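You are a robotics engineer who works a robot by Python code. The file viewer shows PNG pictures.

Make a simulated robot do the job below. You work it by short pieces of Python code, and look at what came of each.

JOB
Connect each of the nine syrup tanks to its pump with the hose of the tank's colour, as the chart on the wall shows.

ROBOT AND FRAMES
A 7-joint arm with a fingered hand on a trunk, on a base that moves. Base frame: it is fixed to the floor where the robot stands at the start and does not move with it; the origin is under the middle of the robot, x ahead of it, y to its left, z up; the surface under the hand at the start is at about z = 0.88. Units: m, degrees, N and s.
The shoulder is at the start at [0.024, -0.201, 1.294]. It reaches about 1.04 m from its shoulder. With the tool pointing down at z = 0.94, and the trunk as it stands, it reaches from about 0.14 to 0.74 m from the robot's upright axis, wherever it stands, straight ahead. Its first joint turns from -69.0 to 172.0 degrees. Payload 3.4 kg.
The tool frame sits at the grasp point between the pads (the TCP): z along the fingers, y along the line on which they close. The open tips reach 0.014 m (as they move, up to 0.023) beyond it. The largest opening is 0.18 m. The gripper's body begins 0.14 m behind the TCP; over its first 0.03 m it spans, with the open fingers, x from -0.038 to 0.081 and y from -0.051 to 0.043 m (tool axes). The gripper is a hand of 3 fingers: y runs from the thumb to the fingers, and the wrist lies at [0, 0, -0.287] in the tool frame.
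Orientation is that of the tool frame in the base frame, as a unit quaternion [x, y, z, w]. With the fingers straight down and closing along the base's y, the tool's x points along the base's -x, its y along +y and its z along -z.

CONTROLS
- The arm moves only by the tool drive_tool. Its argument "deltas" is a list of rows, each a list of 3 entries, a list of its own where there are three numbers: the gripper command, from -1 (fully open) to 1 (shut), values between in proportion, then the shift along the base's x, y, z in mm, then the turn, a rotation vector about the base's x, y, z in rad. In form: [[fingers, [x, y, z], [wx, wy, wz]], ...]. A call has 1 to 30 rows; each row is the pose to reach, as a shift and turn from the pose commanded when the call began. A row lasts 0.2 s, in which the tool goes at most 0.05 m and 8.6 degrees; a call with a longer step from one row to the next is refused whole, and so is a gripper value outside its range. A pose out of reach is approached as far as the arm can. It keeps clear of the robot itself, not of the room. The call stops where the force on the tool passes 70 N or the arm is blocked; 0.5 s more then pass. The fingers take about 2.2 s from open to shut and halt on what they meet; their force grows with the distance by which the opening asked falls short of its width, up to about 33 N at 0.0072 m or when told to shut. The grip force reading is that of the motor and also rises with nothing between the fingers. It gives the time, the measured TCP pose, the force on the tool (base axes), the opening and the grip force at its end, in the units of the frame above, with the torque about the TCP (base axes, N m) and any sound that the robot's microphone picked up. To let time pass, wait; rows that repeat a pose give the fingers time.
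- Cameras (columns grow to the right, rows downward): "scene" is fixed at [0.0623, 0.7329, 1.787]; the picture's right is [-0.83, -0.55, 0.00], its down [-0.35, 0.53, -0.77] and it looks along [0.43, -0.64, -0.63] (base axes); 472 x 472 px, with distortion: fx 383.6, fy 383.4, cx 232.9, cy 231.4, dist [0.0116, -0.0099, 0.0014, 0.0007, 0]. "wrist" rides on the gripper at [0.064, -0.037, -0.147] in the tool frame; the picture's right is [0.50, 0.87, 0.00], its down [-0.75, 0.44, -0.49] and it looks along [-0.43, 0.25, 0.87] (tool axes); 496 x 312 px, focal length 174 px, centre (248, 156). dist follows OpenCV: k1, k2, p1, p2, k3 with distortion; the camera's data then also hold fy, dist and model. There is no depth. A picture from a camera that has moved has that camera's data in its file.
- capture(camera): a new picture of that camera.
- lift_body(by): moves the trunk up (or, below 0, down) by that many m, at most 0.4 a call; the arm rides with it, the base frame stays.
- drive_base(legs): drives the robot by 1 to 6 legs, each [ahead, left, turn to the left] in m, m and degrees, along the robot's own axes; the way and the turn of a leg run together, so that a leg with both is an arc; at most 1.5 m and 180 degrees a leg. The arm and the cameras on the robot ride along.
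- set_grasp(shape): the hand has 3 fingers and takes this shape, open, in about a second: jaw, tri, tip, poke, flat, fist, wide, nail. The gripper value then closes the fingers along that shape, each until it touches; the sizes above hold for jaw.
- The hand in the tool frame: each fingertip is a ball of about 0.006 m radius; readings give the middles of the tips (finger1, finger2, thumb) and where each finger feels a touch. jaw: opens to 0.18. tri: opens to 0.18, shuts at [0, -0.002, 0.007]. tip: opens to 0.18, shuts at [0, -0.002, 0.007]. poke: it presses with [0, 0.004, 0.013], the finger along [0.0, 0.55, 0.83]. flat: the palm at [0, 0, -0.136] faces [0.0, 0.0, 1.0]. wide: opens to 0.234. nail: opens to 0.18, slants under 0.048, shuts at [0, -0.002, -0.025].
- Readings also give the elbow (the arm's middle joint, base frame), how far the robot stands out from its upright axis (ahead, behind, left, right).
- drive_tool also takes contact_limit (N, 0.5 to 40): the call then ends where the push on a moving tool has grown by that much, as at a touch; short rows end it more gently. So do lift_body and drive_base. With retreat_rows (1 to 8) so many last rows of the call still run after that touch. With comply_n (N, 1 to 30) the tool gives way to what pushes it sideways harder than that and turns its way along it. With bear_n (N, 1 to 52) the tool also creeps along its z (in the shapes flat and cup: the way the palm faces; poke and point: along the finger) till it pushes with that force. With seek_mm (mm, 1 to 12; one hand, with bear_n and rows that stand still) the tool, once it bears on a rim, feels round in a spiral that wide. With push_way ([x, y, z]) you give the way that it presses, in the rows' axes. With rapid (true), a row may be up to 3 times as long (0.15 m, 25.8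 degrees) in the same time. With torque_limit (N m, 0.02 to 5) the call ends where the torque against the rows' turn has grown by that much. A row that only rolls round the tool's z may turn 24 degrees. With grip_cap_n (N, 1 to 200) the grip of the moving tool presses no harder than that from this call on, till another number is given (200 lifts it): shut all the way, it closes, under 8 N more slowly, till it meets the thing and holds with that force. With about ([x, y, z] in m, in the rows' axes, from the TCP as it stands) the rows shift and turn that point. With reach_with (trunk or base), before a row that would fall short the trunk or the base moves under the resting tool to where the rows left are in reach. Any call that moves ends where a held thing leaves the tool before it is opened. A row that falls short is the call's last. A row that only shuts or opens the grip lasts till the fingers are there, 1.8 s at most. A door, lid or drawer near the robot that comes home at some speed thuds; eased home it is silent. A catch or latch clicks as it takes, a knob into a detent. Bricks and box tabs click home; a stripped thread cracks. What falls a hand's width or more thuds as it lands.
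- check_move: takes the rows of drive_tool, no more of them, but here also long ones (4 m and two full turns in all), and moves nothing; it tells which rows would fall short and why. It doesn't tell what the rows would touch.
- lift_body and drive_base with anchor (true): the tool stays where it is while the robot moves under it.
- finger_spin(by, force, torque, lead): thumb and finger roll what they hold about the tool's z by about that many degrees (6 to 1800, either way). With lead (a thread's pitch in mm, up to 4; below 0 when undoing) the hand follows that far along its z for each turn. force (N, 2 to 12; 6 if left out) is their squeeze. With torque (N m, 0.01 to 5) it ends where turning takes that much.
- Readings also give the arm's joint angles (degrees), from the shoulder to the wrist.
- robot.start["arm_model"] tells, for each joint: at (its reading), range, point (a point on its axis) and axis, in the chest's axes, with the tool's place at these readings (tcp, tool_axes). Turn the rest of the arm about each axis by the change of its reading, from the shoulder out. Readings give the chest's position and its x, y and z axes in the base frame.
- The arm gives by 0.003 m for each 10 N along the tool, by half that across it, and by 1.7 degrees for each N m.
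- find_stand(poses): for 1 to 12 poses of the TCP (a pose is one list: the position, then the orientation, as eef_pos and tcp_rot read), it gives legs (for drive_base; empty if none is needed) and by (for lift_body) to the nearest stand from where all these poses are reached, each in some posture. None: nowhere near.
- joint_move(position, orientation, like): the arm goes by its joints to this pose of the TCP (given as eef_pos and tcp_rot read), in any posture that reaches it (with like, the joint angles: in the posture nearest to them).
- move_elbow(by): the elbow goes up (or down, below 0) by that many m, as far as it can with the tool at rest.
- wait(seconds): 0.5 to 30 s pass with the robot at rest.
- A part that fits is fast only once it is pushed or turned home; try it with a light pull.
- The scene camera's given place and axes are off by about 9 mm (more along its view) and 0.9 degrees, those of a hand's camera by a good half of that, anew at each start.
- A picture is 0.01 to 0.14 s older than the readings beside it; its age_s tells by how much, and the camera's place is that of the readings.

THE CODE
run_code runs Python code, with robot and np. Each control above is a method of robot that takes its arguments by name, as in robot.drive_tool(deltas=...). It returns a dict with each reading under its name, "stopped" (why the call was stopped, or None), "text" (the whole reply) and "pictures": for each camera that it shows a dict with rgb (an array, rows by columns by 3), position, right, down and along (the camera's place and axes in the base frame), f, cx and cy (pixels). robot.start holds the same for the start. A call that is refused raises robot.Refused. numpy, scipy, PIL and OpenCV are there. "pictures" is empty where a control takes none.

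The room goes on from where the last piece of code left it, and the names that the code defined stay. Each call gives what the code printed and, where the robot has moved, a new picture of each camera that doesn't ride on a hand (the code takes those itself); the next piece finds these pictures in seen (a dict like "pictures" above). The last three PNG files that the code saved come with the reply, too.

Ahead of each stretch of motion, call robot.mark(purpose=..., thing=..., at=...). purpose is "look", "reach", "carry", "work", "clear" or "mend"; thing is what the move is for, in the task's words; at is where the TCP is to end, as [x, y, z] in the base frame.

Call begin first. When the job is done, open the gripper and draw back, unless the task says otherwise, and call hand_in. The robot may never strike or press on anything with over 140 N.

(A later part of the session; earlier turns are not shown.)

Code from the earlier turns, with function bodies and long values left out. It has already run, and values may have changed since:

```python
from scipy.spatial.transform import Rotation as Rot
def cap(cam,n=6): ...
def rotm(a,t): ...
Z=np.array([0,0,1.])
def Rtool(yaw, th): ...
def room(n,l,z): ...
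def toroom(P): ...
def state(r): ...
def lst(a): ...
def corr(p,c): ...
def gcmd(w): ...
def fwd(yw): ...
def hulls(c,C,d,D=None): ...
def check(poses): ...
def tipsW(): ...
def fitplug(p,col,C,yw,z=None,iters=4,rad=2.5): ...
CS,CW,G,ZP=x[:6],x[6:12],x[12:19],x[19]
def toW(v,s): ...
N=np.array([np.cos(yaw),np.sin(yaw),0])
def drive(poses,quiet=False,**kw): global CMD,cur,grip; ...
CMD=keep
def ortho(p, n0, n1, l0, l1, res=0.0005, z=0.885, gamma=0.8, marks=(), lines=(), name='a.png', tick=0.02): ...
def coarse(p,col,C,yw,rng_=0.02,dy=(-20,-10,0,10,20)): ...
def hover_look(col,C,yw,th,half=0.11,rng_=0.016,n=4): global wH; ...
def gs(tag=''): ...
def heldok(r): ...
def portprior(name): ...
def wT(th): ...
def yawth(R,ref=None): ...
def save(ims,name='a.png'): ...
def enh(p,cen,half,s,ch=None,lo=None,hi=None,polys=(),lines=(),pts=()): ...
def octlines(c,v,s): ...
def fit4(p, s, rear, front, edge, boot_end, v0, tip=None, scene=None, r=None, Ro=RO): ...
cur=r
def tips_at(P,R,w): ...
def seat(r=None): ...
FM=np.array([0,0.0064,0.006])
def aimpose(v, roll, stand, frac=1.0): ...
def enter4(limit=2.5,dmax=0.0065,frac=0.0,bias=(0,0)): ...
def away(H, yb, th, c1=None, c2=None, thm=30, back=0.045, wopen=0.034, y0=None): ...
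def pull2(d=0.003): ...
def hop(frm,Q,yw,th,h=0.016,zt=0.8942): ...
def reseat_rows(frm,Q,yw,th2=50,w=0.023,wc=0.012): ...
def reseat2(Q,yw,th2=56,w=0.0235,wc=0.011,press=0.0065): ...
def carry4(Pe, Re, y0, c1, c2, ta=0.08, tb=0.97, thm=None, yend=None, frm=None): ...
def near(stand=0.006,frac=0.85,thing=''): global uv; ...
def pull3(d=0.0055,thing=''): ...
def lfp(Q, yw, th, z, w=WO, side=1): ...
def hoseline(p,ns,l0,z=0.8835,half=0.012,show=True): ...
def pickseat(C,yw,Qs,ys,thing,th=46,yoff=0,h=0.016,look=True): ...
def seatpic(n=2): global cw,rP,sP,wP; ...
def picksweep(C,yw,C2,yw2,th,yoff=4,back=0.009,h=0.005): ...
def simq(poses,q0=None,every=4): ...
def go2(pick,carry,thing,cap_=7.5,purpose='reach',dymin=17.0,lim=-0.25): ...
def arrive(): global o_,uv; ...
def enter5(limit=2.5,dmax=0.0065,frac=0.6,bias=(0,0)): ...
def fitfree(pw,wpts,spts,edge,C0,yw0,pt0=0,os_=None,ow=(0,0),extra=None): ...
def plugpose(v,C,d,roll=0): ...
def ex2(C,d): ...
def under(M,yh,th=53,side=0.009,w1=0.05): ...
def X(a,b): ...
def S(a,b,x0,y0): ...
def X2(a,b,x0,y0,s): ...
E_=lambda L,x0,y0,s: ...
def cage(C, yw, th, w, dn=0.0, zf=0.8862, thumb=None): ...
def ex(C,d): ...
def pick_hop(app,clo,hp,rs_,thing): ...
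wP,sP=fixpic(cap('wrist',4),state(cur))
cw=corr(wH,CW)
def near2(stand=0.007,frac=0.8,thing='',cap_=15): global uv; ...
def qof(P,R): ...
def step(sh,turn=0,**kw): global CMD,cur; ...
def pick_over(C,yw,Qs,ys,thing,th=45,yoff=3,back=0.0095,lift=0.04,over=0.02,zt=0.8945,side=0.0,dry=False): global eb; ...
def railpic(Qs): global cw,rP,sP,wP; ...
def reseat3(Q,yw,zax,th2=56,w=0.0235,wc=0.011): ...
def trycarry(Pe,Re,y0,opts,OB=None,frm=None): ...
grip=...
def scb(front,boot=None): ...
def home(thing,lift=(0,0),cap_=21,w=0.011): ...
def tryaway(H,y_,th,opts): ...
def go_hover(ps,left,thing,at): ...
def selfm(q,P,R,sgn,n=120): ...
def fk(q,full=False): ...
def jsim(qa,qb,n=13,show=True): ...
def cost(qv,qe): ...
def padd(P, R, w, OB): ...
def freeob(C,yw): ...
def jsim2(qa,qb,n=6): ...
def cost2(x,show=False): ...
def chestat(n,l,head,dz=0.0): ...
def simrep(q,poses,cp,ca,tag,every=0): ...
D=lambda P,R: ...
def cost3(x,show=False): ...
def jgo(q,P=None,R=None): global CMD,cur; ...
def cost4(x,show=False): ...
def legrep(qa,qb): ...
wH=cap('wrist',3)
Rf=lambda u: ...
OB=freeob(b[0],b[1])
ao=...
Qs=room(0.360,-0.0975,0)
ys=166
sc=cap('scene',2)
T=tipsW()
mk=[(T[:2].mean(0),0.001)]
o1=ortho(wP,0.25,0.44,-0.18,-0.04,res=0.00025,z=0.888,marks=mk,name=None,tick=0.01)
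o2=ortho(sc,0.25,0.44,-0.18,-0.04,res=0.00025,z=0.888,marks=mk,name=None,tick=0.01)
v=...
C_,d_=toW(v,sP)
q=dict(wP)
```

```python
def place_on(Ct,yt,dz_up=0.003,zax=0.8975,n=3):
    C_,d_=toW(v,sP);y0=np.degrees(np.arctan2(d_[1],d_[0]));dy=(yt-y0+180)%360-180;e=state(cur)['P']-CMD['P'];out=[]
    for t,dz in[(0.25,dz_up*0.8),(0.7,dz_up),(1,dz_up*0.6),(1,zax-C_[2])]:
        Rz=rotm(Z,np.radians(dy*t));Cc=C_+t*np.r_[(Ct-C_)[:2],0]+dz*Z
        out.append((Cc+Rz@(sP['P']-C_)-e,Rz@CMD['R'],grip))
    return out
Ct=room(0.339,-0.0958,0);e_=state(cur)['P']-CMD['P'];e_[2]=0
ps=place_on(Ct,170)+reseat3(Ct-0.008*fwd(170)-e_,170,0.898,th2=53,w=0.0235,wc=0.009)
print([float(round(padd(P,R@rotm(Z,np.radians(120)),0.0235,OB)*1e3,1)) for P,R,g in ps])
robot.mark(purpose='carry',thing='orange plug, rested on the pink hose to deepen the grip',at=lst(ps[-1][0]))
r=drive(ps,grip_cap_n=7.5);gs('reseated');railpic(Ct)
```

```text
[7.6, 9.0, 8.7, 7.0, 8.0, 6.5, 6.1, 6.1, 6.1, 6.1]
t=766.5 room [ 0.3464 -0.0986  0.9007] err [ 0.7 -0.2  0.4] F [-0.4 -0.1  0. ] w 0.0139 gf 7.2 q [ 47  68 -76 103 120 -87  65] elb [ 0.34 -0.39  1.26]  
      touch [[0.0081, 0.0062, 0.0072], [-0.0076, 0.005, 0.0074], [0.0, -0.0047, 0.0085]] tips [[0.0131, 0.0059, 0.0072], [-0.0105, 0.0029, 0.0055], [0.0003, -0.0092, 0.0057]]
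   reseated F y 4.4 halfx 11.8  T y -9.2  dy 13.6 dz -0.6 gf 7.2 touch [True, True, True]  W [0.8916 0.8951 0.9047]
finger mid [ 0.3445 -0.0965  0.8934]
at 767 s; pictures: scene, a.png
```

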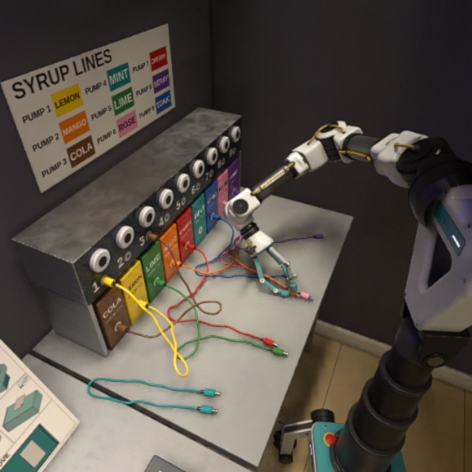

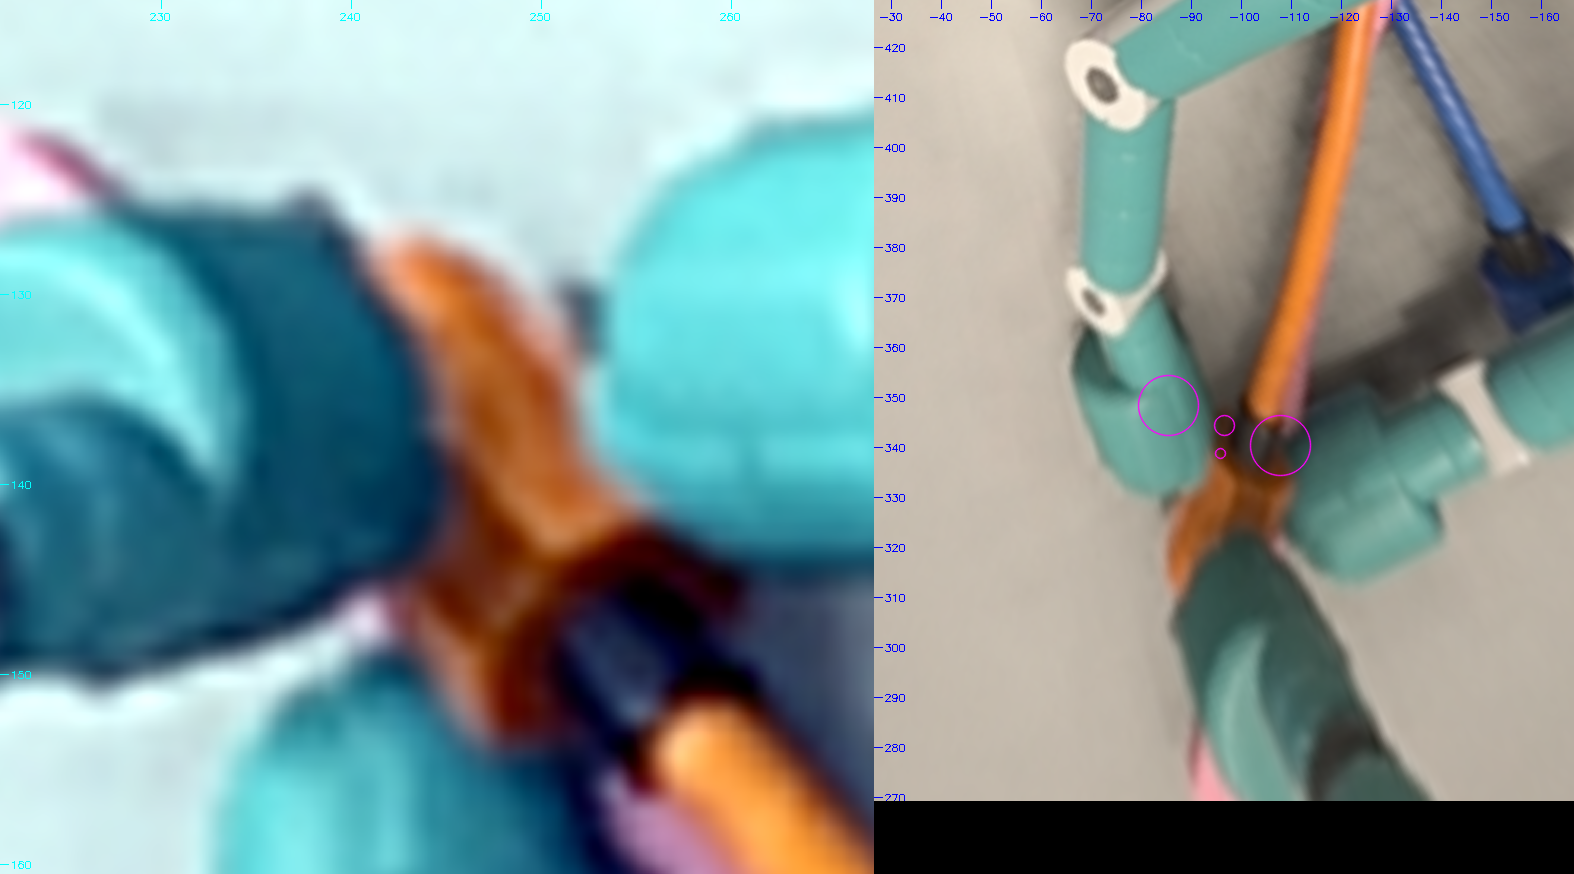

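```python
s=state(cur);F0=CMD['P']+CMD['R']@FM;print(FM,toroom(F0).round(4),wT(46),wT(53))
lf=fwd(170-90);ps=[]
for t,dz in[(0.15,0.0),(0.45,0.0),(0.8,-0.001),(1,-0.003),(1,-0.006),(1,-0.009),(1,-0.009)]:
    R=Rtool(170-5*t,53-3*t);ps.append((F0+0.024*t*lf+dz*Z-R@FM,R,gcmd(0.011)))
robot.mark(purpose='mend',thing='orange plug, slid off the pink hose and gripped lower',at=lst(ps[-1][0]))
r=drive(ps,grip_cap_n=2.5);gs('slid');print(seat());railpic(Ct)
```

```text
[0.     0.0064 0.006 ] [ 0.3448 -0.0981  0.8916] 0.015375 0.0115
t=768.1 room [ 0.3544 -0.0767  0.8963] err [ 1.4 -1.2  5. ] F [ 2.1 -3.3 13.5] w 0.0131 gf 2.4 q [ 47  69 -75 105 118 -82  70] elb [ 0.34 -0.39  1.27]  
      touch [[0.0082, 0.0041, 0.0066], [-0.0087, 0.0002, 0.0075], [-0.0011, -0.0107, 0.0101]] tips [[0.0119, 0.0057, 0.007], [-0.0128, 0.0006, 0.0077], [-0.0001, -0.013, 0.0078]]
   slid F y 3.1 halfx 12.4  T y -13.0  dy 16.1 dz 0.5 gf 2.4 touch [True, True, True]  W [0.8874 0.8909 0.9013]
[ 0.9  3.3 10. ]
finger mid [ 0.3509 -0.0757  0.8892]
at 768 s; pictures: scene, a.png
```

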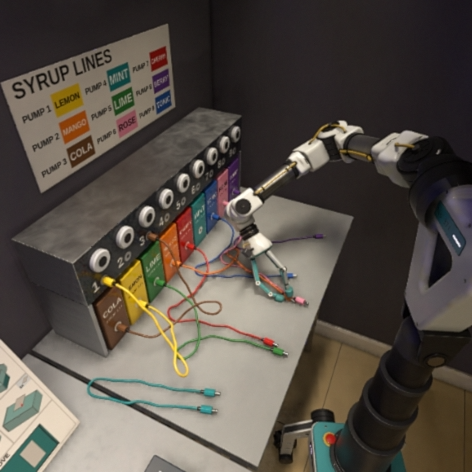

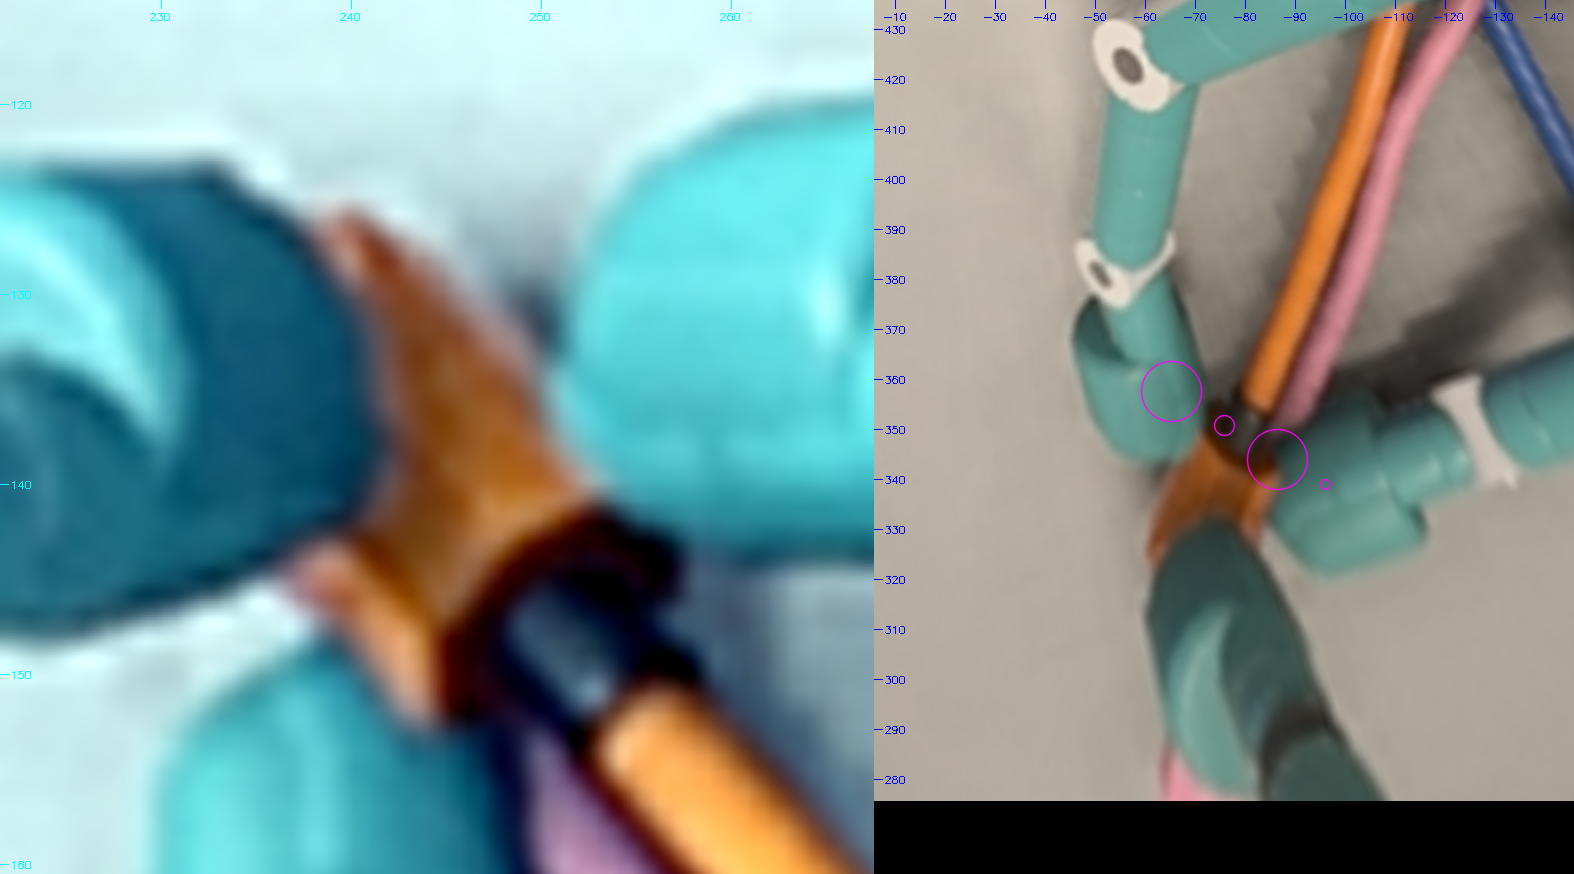

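```python
P0=CMD['P'].copy();R0_=CMD['R']
ps=[(P0+0.0045*Z,R0_,gcmd(0.016)),(P0+0.007*Z,R0_,gcmd(0.03)),(P0+0.008*Z,R0_,gcmd(0.044)),(P0+0.014*Z,Rtool(165,48),gcmd(0.054)),(P0+0.028*Z,Rtool(165,45),gcmd(0.056)),(P0+0.034*Z,Rtool(165,45),gcmd(0.056))]
robot.mark(purpose='mend',thing='orange plug, let go for a new grip',at=lst(ps[-1][0]))
r=drive(ps,grip_cap_n=7.5)
a=hover_look('o',room(0.34,-0.075,0.888),162,45,half=0.12);ao=a
```

```text
t=769.9 room [ 0.3529 -0.0748  0.9247] err [-0.   0.8 -0.6] F [ 0.3  0.6 -0.6] w 0.0568 gf 0.0 q [ 49  73 -74 114 115 -80  76] elb [ 0.32 -0.41  1.29]  
(array([ 0.3584, -0.0149,  0.8881]), np.float64(175.02106495622849), 52) [ 0.352  -0.0692  0.8881]
at 771 s; pictures: scene, a.png
```

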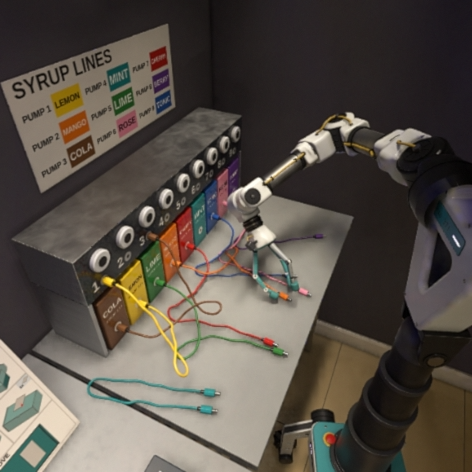

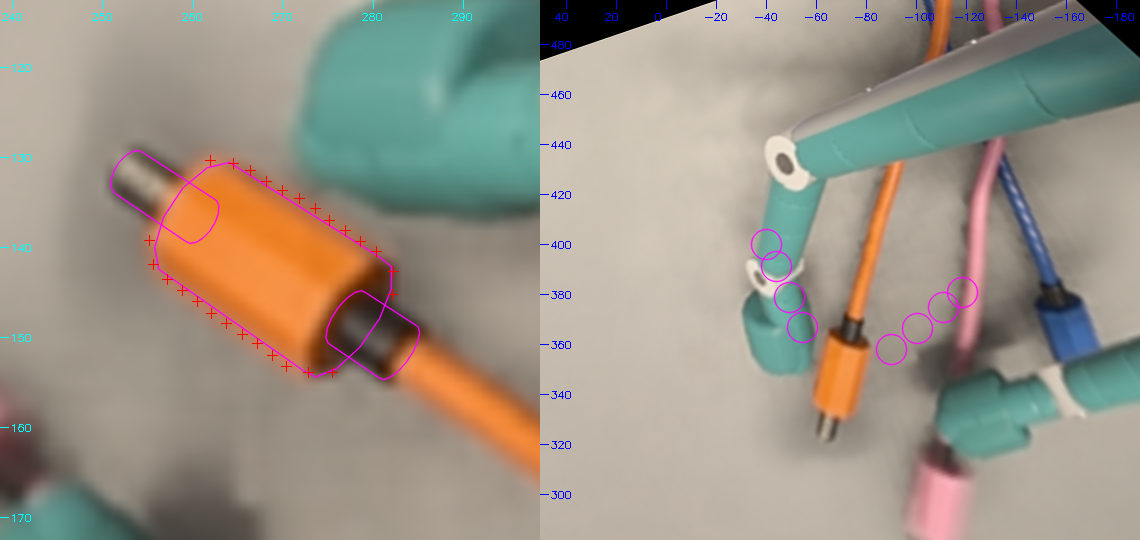

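```python
pk_=fitplug(wH,'p',*coarse(wH,'p',room(0.298,-0.108,0.888),181,0.008));print(toroom(pk_[0]),pk_[1:3])
save([pk_[3],ortho(wH,0.25,0.385,-0.18,-0.04,res=0.00025,z=0.888,marks=[(pk_[0],0.001)],name=None,tick=0.01)])
```

```text
[ 0.3028 -0.1056  0.8881] (np.float64(180.64449964629307), 26)
at 771 s; pictures: a.png
```

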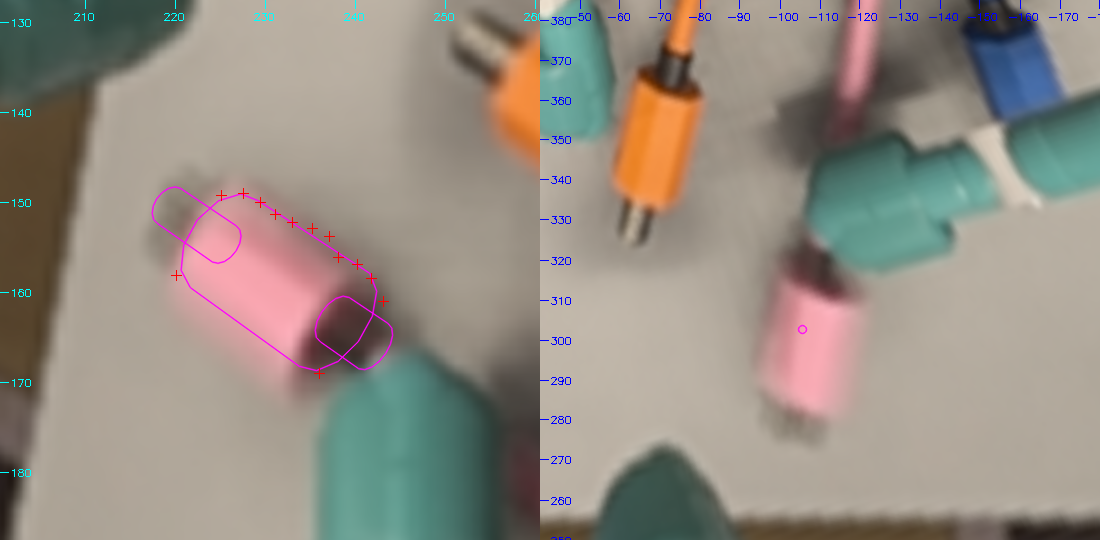

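```python
a=hover_look('o',ao[0],175,45,half=0.12,rng_=0.006);ao=a
pk_=fitplug(wH,'p',*coarse(wH,'p',room(0.298,-0.110,0.888),181,0.010));print(toroom(pk_[0]),pk_[1:3])
save([a[3],pk_[3],ortho(wH,0.25,0.385,-0.18,-0.04,res=0.00025,z=0.888,marks=[(pk_[0],0.001)],name=None,tick=0.01)])
```

```text
(array([ 0.3584, -0.0148,  0.8881]), np.float64(175.19717856092856), 52) [ 0.352  -0.0692  0.8881]
[ 0.3024 -0.1208  0.8881] (np.float64(191.0), 0)
at 773 s; pictures: a.png
```

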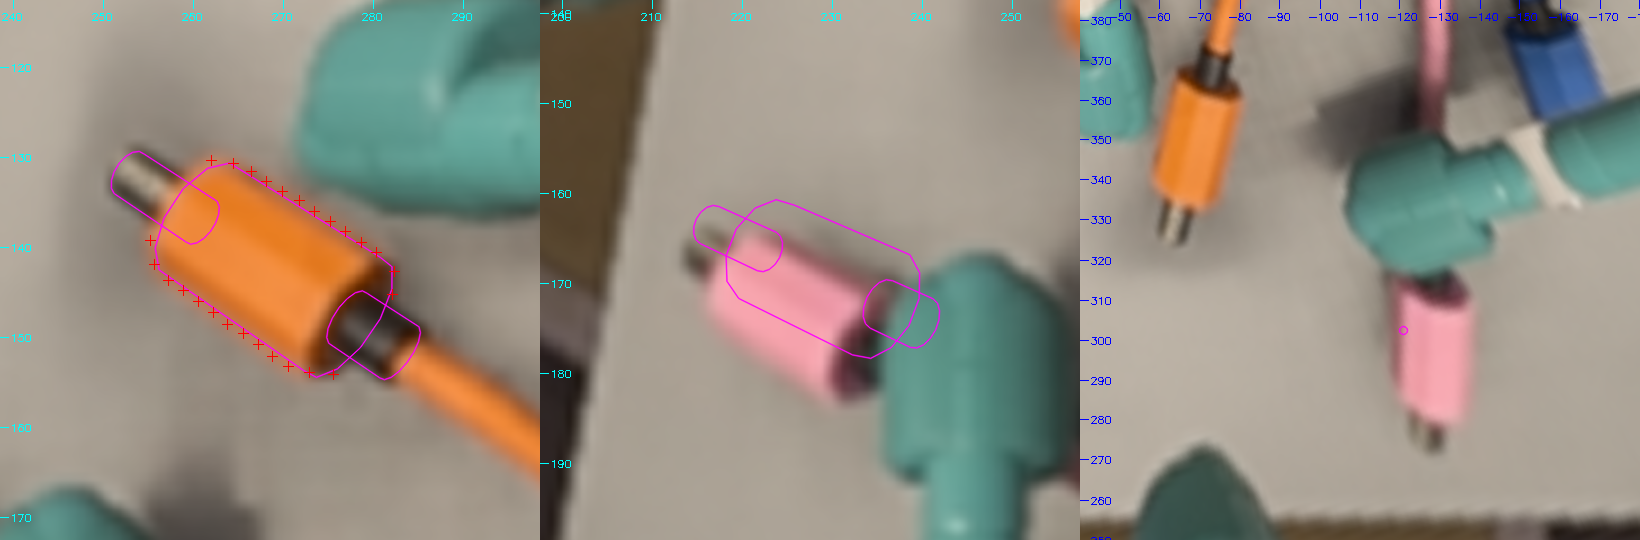

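```python
wH=cap('wrist',3)
pk_=fitplug(wH,'p',*coarse(wH,'p',room(0.298,-0.128,0.888),190,0.012));print(toroom(pk_[0]),pk_[1:3])
save([pk_[3],ortho(wH,0.25,0.50,-0.20,-0.04,res=0.0003,z=0.888,marks=[(pk_[0],0.001)],name=None,tick=0.01)])
```

```text
[ 0.3001 -0.1337  0.8881] (np.float64(188.5698796774356), 39)
at 776 s; pictures: a.png
```

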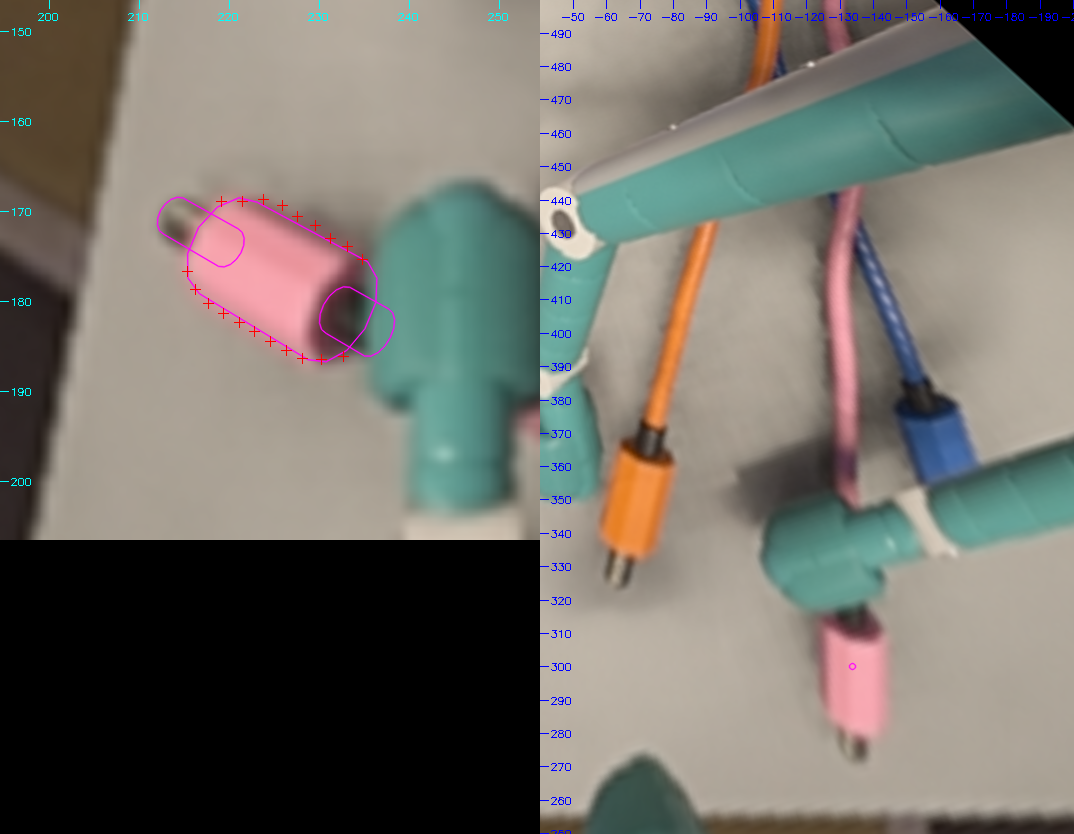

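```python
import time
for i in range(2):
    time.sleep(0.8);wH=cap('wrist',2)
    pk_=fitplug(wH,'p',*coarse(wH,'p',pk_[0],pk_[1],0.008,dy=(0,)));print(toroom(pk_[0]),pk_[1:3])
save([pk_[3],ortho(wH,0.25,0.50,-0.20,-0.04,res=0.0003,z=0.888,marks=[(pk_[0],0.001)],name=None,tick=0.01)])
```

```text
[ 0.3    -0.1336  0.8881] (np.float64(189.99435470032608), 39)
[ 0.2999 -0.1336  0.8881] (np.float64(189.35621450592743), 37)
at 776 s; pictures: a.png
```

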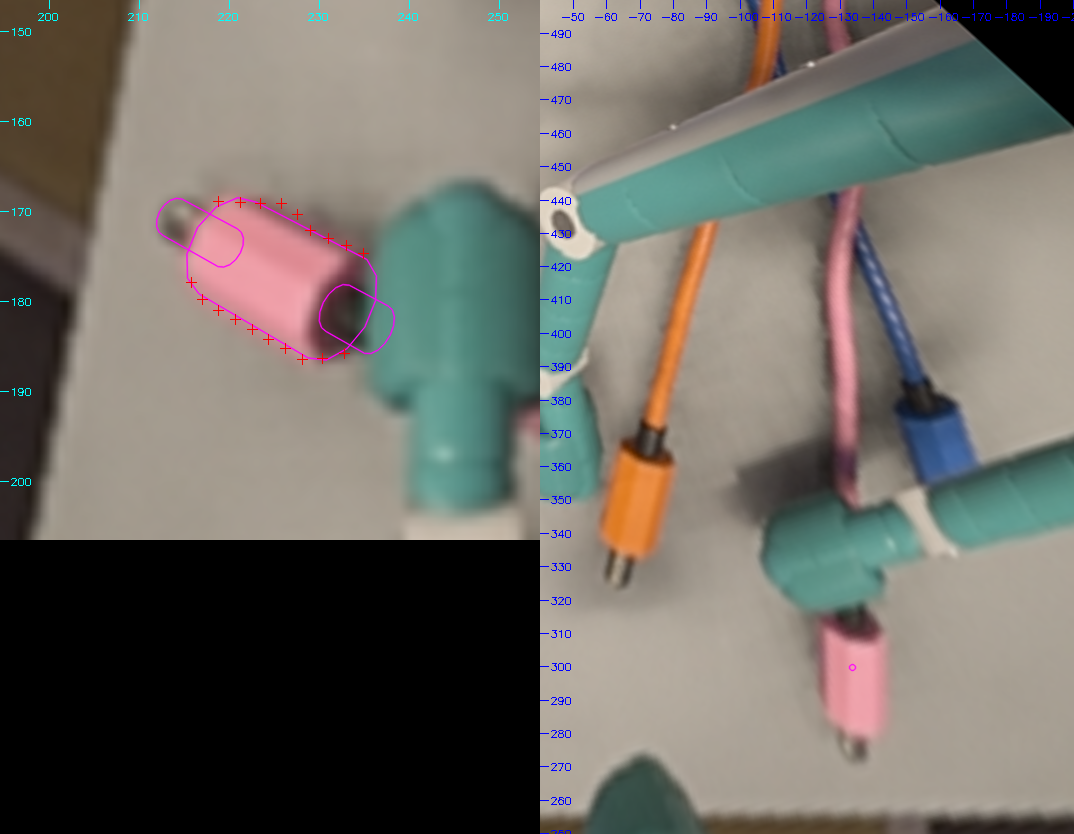

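```python
Cp=pk_[0].copy();Qs=Cp-0.015*fwd(190)
pick_over(ao[0],ao[1],Qs,190,'free orange plug',th=45,yoff=1.5,back=0.0085,lift=0.028,over=0.008,zt=0.907)
```

```text
6 0.093 every row is in reach
t=779.0 room [ 0.3596 -0.071   0.8935] err [0.4 0.4 1.3] F [ 0.4 -0.1  5.3] w 0.0205 gf 7.4 q [ 49  65 -76 107 110 -87  70] elb [ 0.35 -0.37  1.26]  
      touch [[0.0075, 0.0042, 0.0061], [-0.0081, 0.0034, 0.006], [-0.0003, -0.0121, 0.0091]] tips [[0.013, 0.0043, 0.0062], [-0.0116, 0.0039, 0.006], [0.0001, -0.0149, 0.0062]]
   closed F y 4.1 halfx 12.3  T y -14.9  dy 19.0 dz 0.1 gf 7.4 touch [True, True, True]  W [0.8861 0.8865 0.8997]
contact z [-1.8 -1.1  7.7]
t=781.0 room [ 0.3165 -0.1345  0.9172] err [ 0.5 -0.8  0.4] F [-0.   0.5 -1.1] w 0.0184 gf 7.0 q [ 50  68 -78 111 112 -96  61] elb [ 0.34 -0.39  1.27]  
      touch [[0.0079, 0.005, 0.0062], [-0.0082, 0.0048, 0.0057], [-0.0004, -0.0074, 0.0091]] tips [[0.0115, 0.0047, 0.0057], [-0.0124, 0.0046, 0.0059], [-0.0001, -0.0124, 0.0068]]
   on hose F y 4.7 halfx 11.9  T y -12.4  dy 17.1 dz 1.0 gf 7.0 touch [True, True, True]  W [0.91   0.9099 0.9226]
[21.4 21.9 29.3]
finger mid [ 0.3149 -0.135   0.9099]
at 781 s; pictures: scene, a.png
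```

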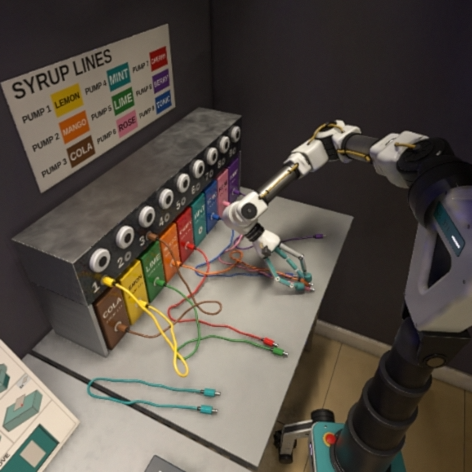

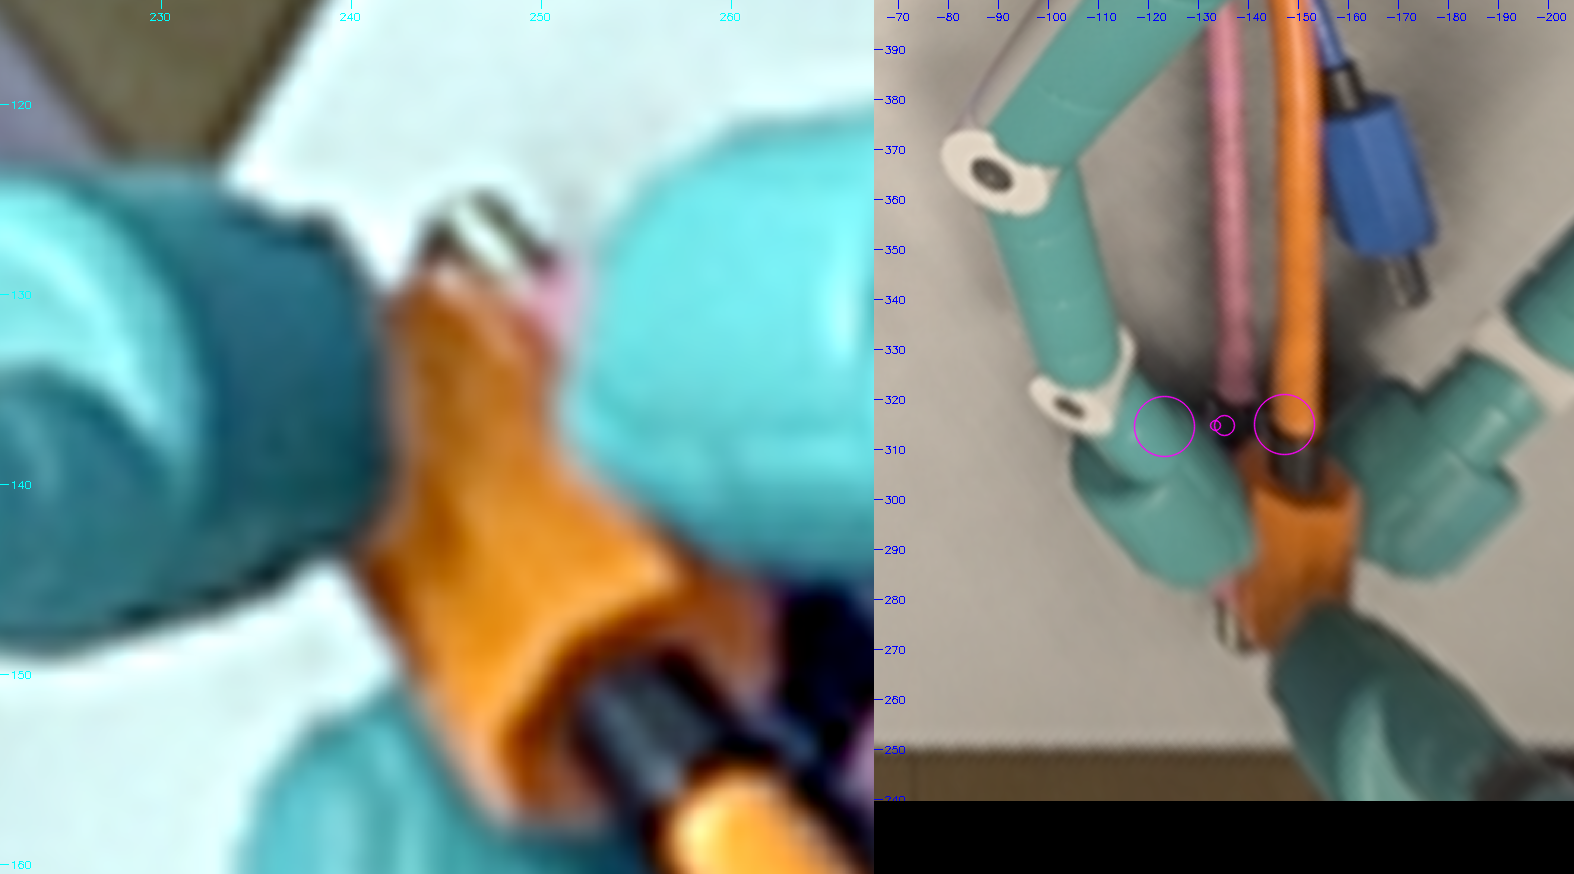

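```python
v=fit4(wP,sP,{1:X(497,750),2:X(555,640),3:X(690,575)},{2:X(395,315),3:X(465,280)},[X(352,565),X(400,650),X(450,735),X(485,790),X(520,320)],X(735,835),np.array([0,-0.003,0.012,51,0,0.]))
C_,d_=toW(v,sP);print(toroom(C_).round(4),toroom(d_).round(3))
q=dict(wP);q['rgb']=255*(wP['rgb']/255)**0.6
save([enh(q,(245,138),23,19,lines=octlines(cw,v,sP),polys=hulls(cw,C_,d_)[1:]+hulls(cw,Cp,fwd(190)))])
```

```text
v [ -0.0002   0.0028   0.0084  57.3345   2.9414 -83.209 ] sd [0.6 0.3 1.5 1.4 1.  2. ] 
res [-0.5 -1.8  1.8 -0.1  0.1  1.7 -3.4  1.8  2.   0.9 -0.3  0.1  0.3  0.1 -2.  -2.  -0.6 -1.3  0.8  0.1  0.2]
along [-2.7 -3.7  6.8] above [-0.1 -0.2 13.7] side [ 10.7 -13.2  -1.4] tip px [239.3 128.4] dir [-0.994  0.027 -0.108] tip rel [-420.3 -309.4 -214.4]
[ 0.3117 -0.1345  0.9097] [-0.994  0.027 -0.108]
at 781 s; pictures: a.png
```

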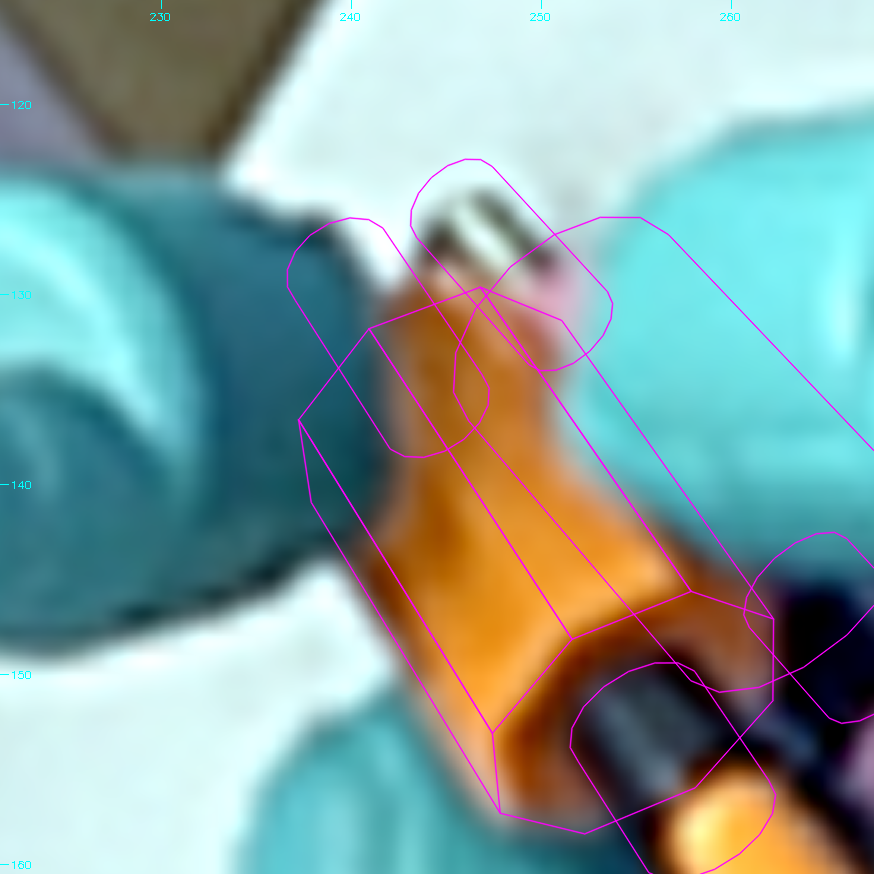

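```python
F0=CMD['P']+CMD['R']@FM
def frow(dn,dz,th,w,yw=190,dl=0): R=Rtool(yw,th);return (F0+room(dn,dl,dz)-R@FM,R,gcmd(w))
w0=(1-grip)*0.09
ps=[frow(-0.004,-0.001,55,w0,191),frow(-0.008,-0.004,59,w0,192),frow(-0.0085,-0.0062,60,w0,192)]
robot.mark(purpose='carry',thing='orange plug, rested on the pink plug to deepen the grip',at=lst(ps[-1][0]))
r=drive(ps);gs('on plug')
if heldok(r):
    ps=[frow(-0.008,-0.008,60,0.007,192),frow(-0.0065,-0.011,60,0.007,192),frow(-0.005,-0.014,60,0.007,192),frow(-0.004,-0.0165,60,0.007,192),frow(-0.004,-0.0165,60,0.007,192)]
    r=drive(ps,grip_cap_n=2.5,contact_limit=14);gs('pushed')
railpic(Cp)
```

```text
t=782.6 room [ 0.3092 -0.1334  0.9117] err [0.3 0.2 1.3] F [-0.2  0.   1.9] w 0.018 gf 7.7 q [  49   63  -79  103  116 -102   57] elb [ 0.35 -0.36  1.24]  
      touch [[0.0082, 0.0062, 0.0059], [-0.0086, 0.0066, 0.0064], [-0.0004, -0.0075, 0.0085]] tips [[0.0114, 0.0063, 0.0062], [-0.0119, 0.0062, 0.0059], [0.0001, -0.0114, 0.0055]]
   on plug F y 6.2 halfx 11.7  T y -11.4  dy 17.6 dz -0.5 gf 7.7 touch [True, True, True]  W [0.9032 0.9034 0.9188]
t=784.3 room [ 0.3135 -0.1328  0.9045] err [0.1 0.7 4.4] F [ 0.2  0.5 10.9] w 0.0234 gf 2.4 q [  49   61  -80  100  115 -103   56] elb [ 0.36 -0.36  1.24]  
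      touch [[0.0069, 0.0071, 0.0066], [-0.0363, 0.0247, -0.024], [0.0006, -0.0166, 0.0097]] tips [[0.0117, 0.0045, 0.0059], [-0.012, 0.003, 0.0058], [0.0007, -0.0199, 0.0077]]
   pushed F y 3.8 halfx 11.9  T y -19.9  dy 23.7 dz 1.9 gf 2.4 touch [True, True, True]  W [0.8977 0.899  0.918 ]
finger mid [ 0.3103 -0.1332  0.8983]
at 785 s; pictures: scene, a.png
```

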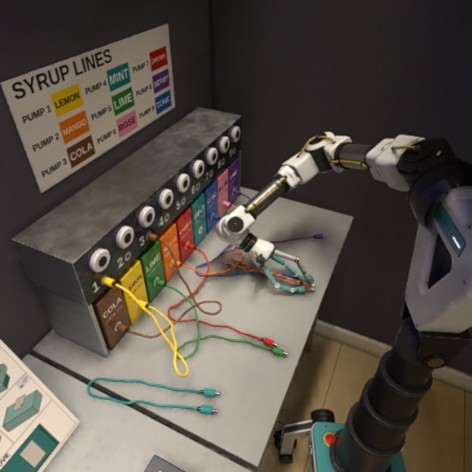

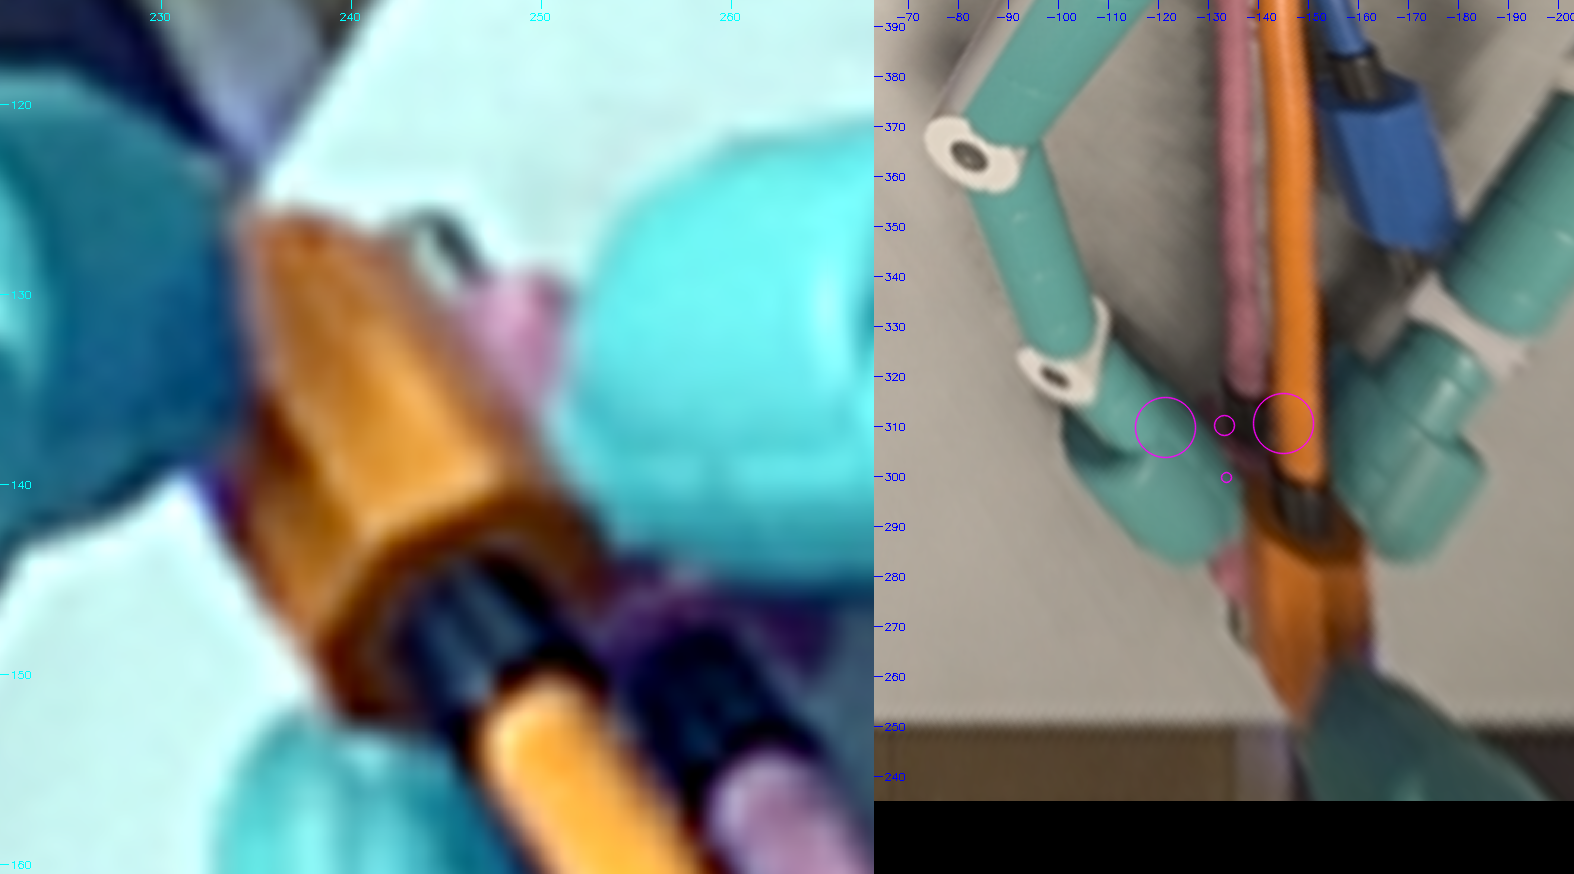

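```python
v=fit4(wP,sP,{0:X(325,690),1:X(320,620),2:X(385,535),3:X(500,480),4:X(590,510)},{2:X(245,225),3:X(310,208),4:X(385,228)},[X(235,550),X(280,620),X(440,295),X(490,365)],X(535,705),np.array([0,-0.006,0.014,60,0,0.]))
C_,d_=toW(v,sP);print(toroom(C_).round(4),toroom(d_).round(3))
q=dict(wP);q['rgb']=255*(wP['rgb']/255)**0.6
save([enh(q,(245,138),23,19,lines=octlines(cw,v,sP),polys=hulls(cw,C_,d_)[1:]+hulls(cw,Cp,fwd(190)))])
```

```text
v [ -0.0021  -0.0067   0.0139  57.9305   2.2821 -81.6903] sd [0.5 0.3 1.4 1.  0.9 1.7] 
res [-0.1  1.2 -0.6 -0.4  0.8 -1.3  1.2 -0.1  0.5  0.4 -4.8  0.9  1.2 -1.7  2.2  0.7  0.1 -0.3 -0.4 -0.2 -0.7  0.5  1.3  1.3  0.1  0.2]
along [-12.2 -12.5   1.8] above [-5.2 -3.9 14.5] side [ 13.1 -10.6   1.5] tip px [231.4 124.1] dir [-0.999 -0.02   0.039] tip rel [-433.8 -311.7 -217.1]
[ 0.2984 -0.1356  0.9032] [-0.999 -0.02   0.039]
at 785 s; pictures: a.png
```

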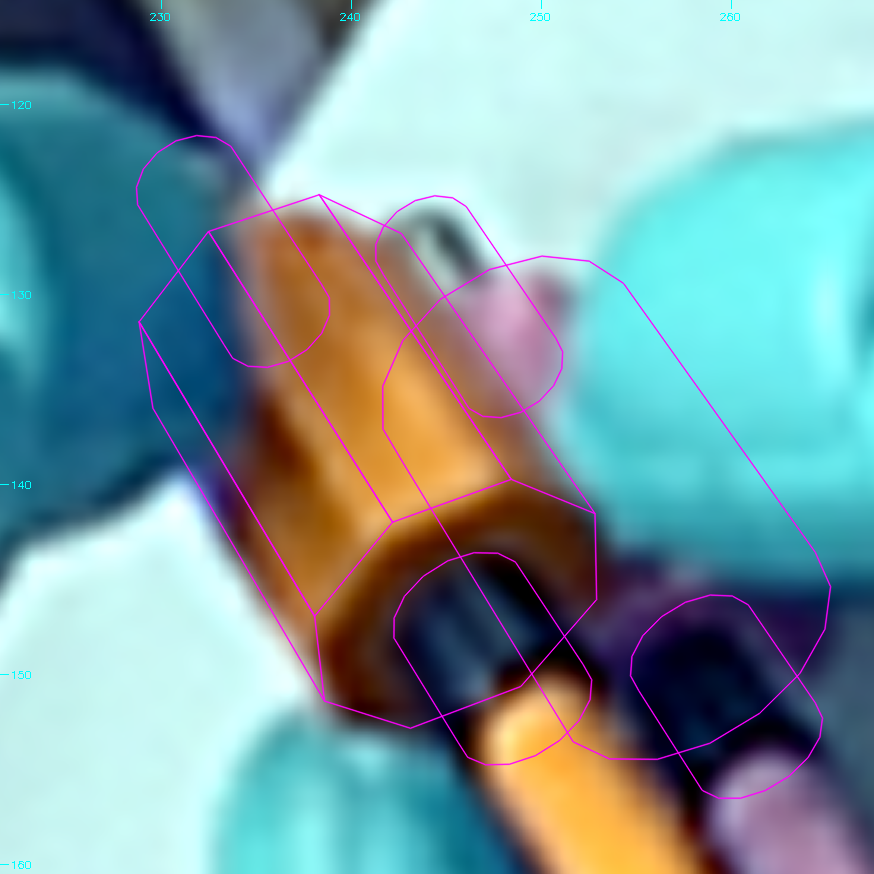

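```python
s=state(cur);Th=tipsW()[2];e=s['P']-CMD['P'];print(e*1e3,yawth(s['R']))
R1=Rtool(190,69);dR=R1@s['R'].T
tt=np.array(cur['fingertips'])[2]
def piv(t,dz,w):
    R=Rtool(192-2*t,60+9*t);P=Th-R@(tt+[0,0,-0.0015])+dz*Z-room(0.001*t,0,0);return (P,R,gcmd(w))
ps=[piv(0,-0.003,0.0205),piv(0.4,-0.0025,0.0205),piv(0.85,-0.0022,0.0205),piv(1,-0.0022,0.0205),piv(1,-0.0022,0.007),piv(1,-0.0022,0.007)]
print([(toroom(P-CMD['P'])*1e3).round(1).tolist() for P,R,g in ps]);print([toroom(tips_at(P,R,0.014)[:2].mean(0)).round(4).tolist() for P,R,g in ps])
print([float(round(padd(P,R@rotm(Z,np.radians(120)),0.018,OB)*1e3,1)) for P,R,g in ps],check(ps).split('\nfing')[0])
```

```text
[0.0064 0.7362 4.4395] (np.float64(192.22554829852675), np.float64(60.28213379234358))
[[-1.1, 0.6, 0.8], [-2.4, 0.3, 0.3], [-4.0, 0.1, -0.3], [-4.5, 0.0, -0.7], [-4.5, 0.0, -0.7], [-4.5, 0.0, -0.7]]
[[0.3096, -0.1331, 0.8915], [0.3077, -0.1334, 0.8912], [0.3055, -0.1336, 0.8908], [0.3048, -0.1337, 0.8906], [0.3048, -0.1337, 0.8906], [0.3048, -0.1337, 0.8906]]
[2.0, 3.1, 5.3, 6.3, 6.3, 6.3] every row is in reach
at 785 s; pictures: scene
```

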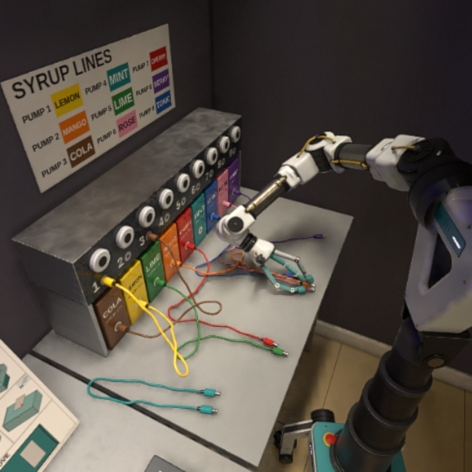

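```python
def piv(t,dz,w):
    R=Rtool(192-2*t,60+9*t);P=Th-R@np.array([0,-0.0172,0.0065])+dz*Z+room(0.0005*(1-t),-0.0012,0);return (P,R,gcmd(w))
ps=[piv(0,-0.002,0.016),piv(0.4,-0.0015,0.016),piv(0.85,-0.0012,0.016),piv(1,-0.0012,0.016),piv(1,-0.0012,0.006),piv(1,-0.0012,0.006)]
print([(toroom(P-CMD['P'])*1e3).round(1).tolist() for P,R,g in ps]);print([toroom(tips_at(P,R,0.012)[:2].mean(0)).round(4).tolist() for P,R,g in ps])
robot.mark(purpose='carry',thing='orange plug, grip moved forward',at=lst(ps[-1][0]))
r=drive(ps,grip_cap_n=3);gs('pivoted')
if heldok(r) and tipsW()[:2,2].max()<0.9:
    P,R=CMD['P'].copy(),CMD['R']
    r=drive([(P+0.001*Z,R,grip),(P+0.005*Z+0.002*N,R@Rot.from_rotvec([np.radians(0),0,0]).as_matrix(),grip),(P+0.012*Z+0.006*N,Rtool(190,66),grip),(P+0.018*Z+0.01*N,Rtool(190,64),grip)],grip_cap_n=7.5);gs('lifted')
railpic(Cp)
```

```text
[[-1.7, 0.0, 4.3], [-2.7, -0.2, 3.9], [-3.8, -0.4, 3.3], [-4.2, -0.5, 3.0], [-4.2, -0.5, 3.0], [-4.2, -0.5, 3.0]]
[[0.3087, -0.1337, 0.8954], [0.3072, -0.1339, 0.8952], [0.3055, -0.1341, 0.8949], [0.3049, -0.1342, 0.8947], [0.3049, -0.1342, 0.8947], [0.3049, -0.1342, 0.8947]]
t=786.6 room [ 0.3085 -0.1348  0.9051] err [-0.7 -0.7  2.1] F [ 0.2 -0.6  4.8] w 0.0199 gf 2.7 q [  48   58  -80   92  121 -108   53] elb [ 0.37 -0.34  1.22]  
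      touch [[0.0082, 0.0031, 0.0064], [-0.0363, 0.0257, -0.0278], [-0.0001, -0.0136, 0.0093]] tips [[0.0117, 0.0045, 0.0059], [-0.012, 0.003, 0.0058], [0.0, -0.0166, 0.007]]
   pivoted F y 3.8 halfx 11.9  T y -16.6  dy 20.4 dz 1.2 gf 2.7 touch [True, True, True]  W [0.8987 0.9003 0.9181]
finger mid [ 0.3044 -0.1351  0.8995]
at 787 s; pictures: scene, a.png
```

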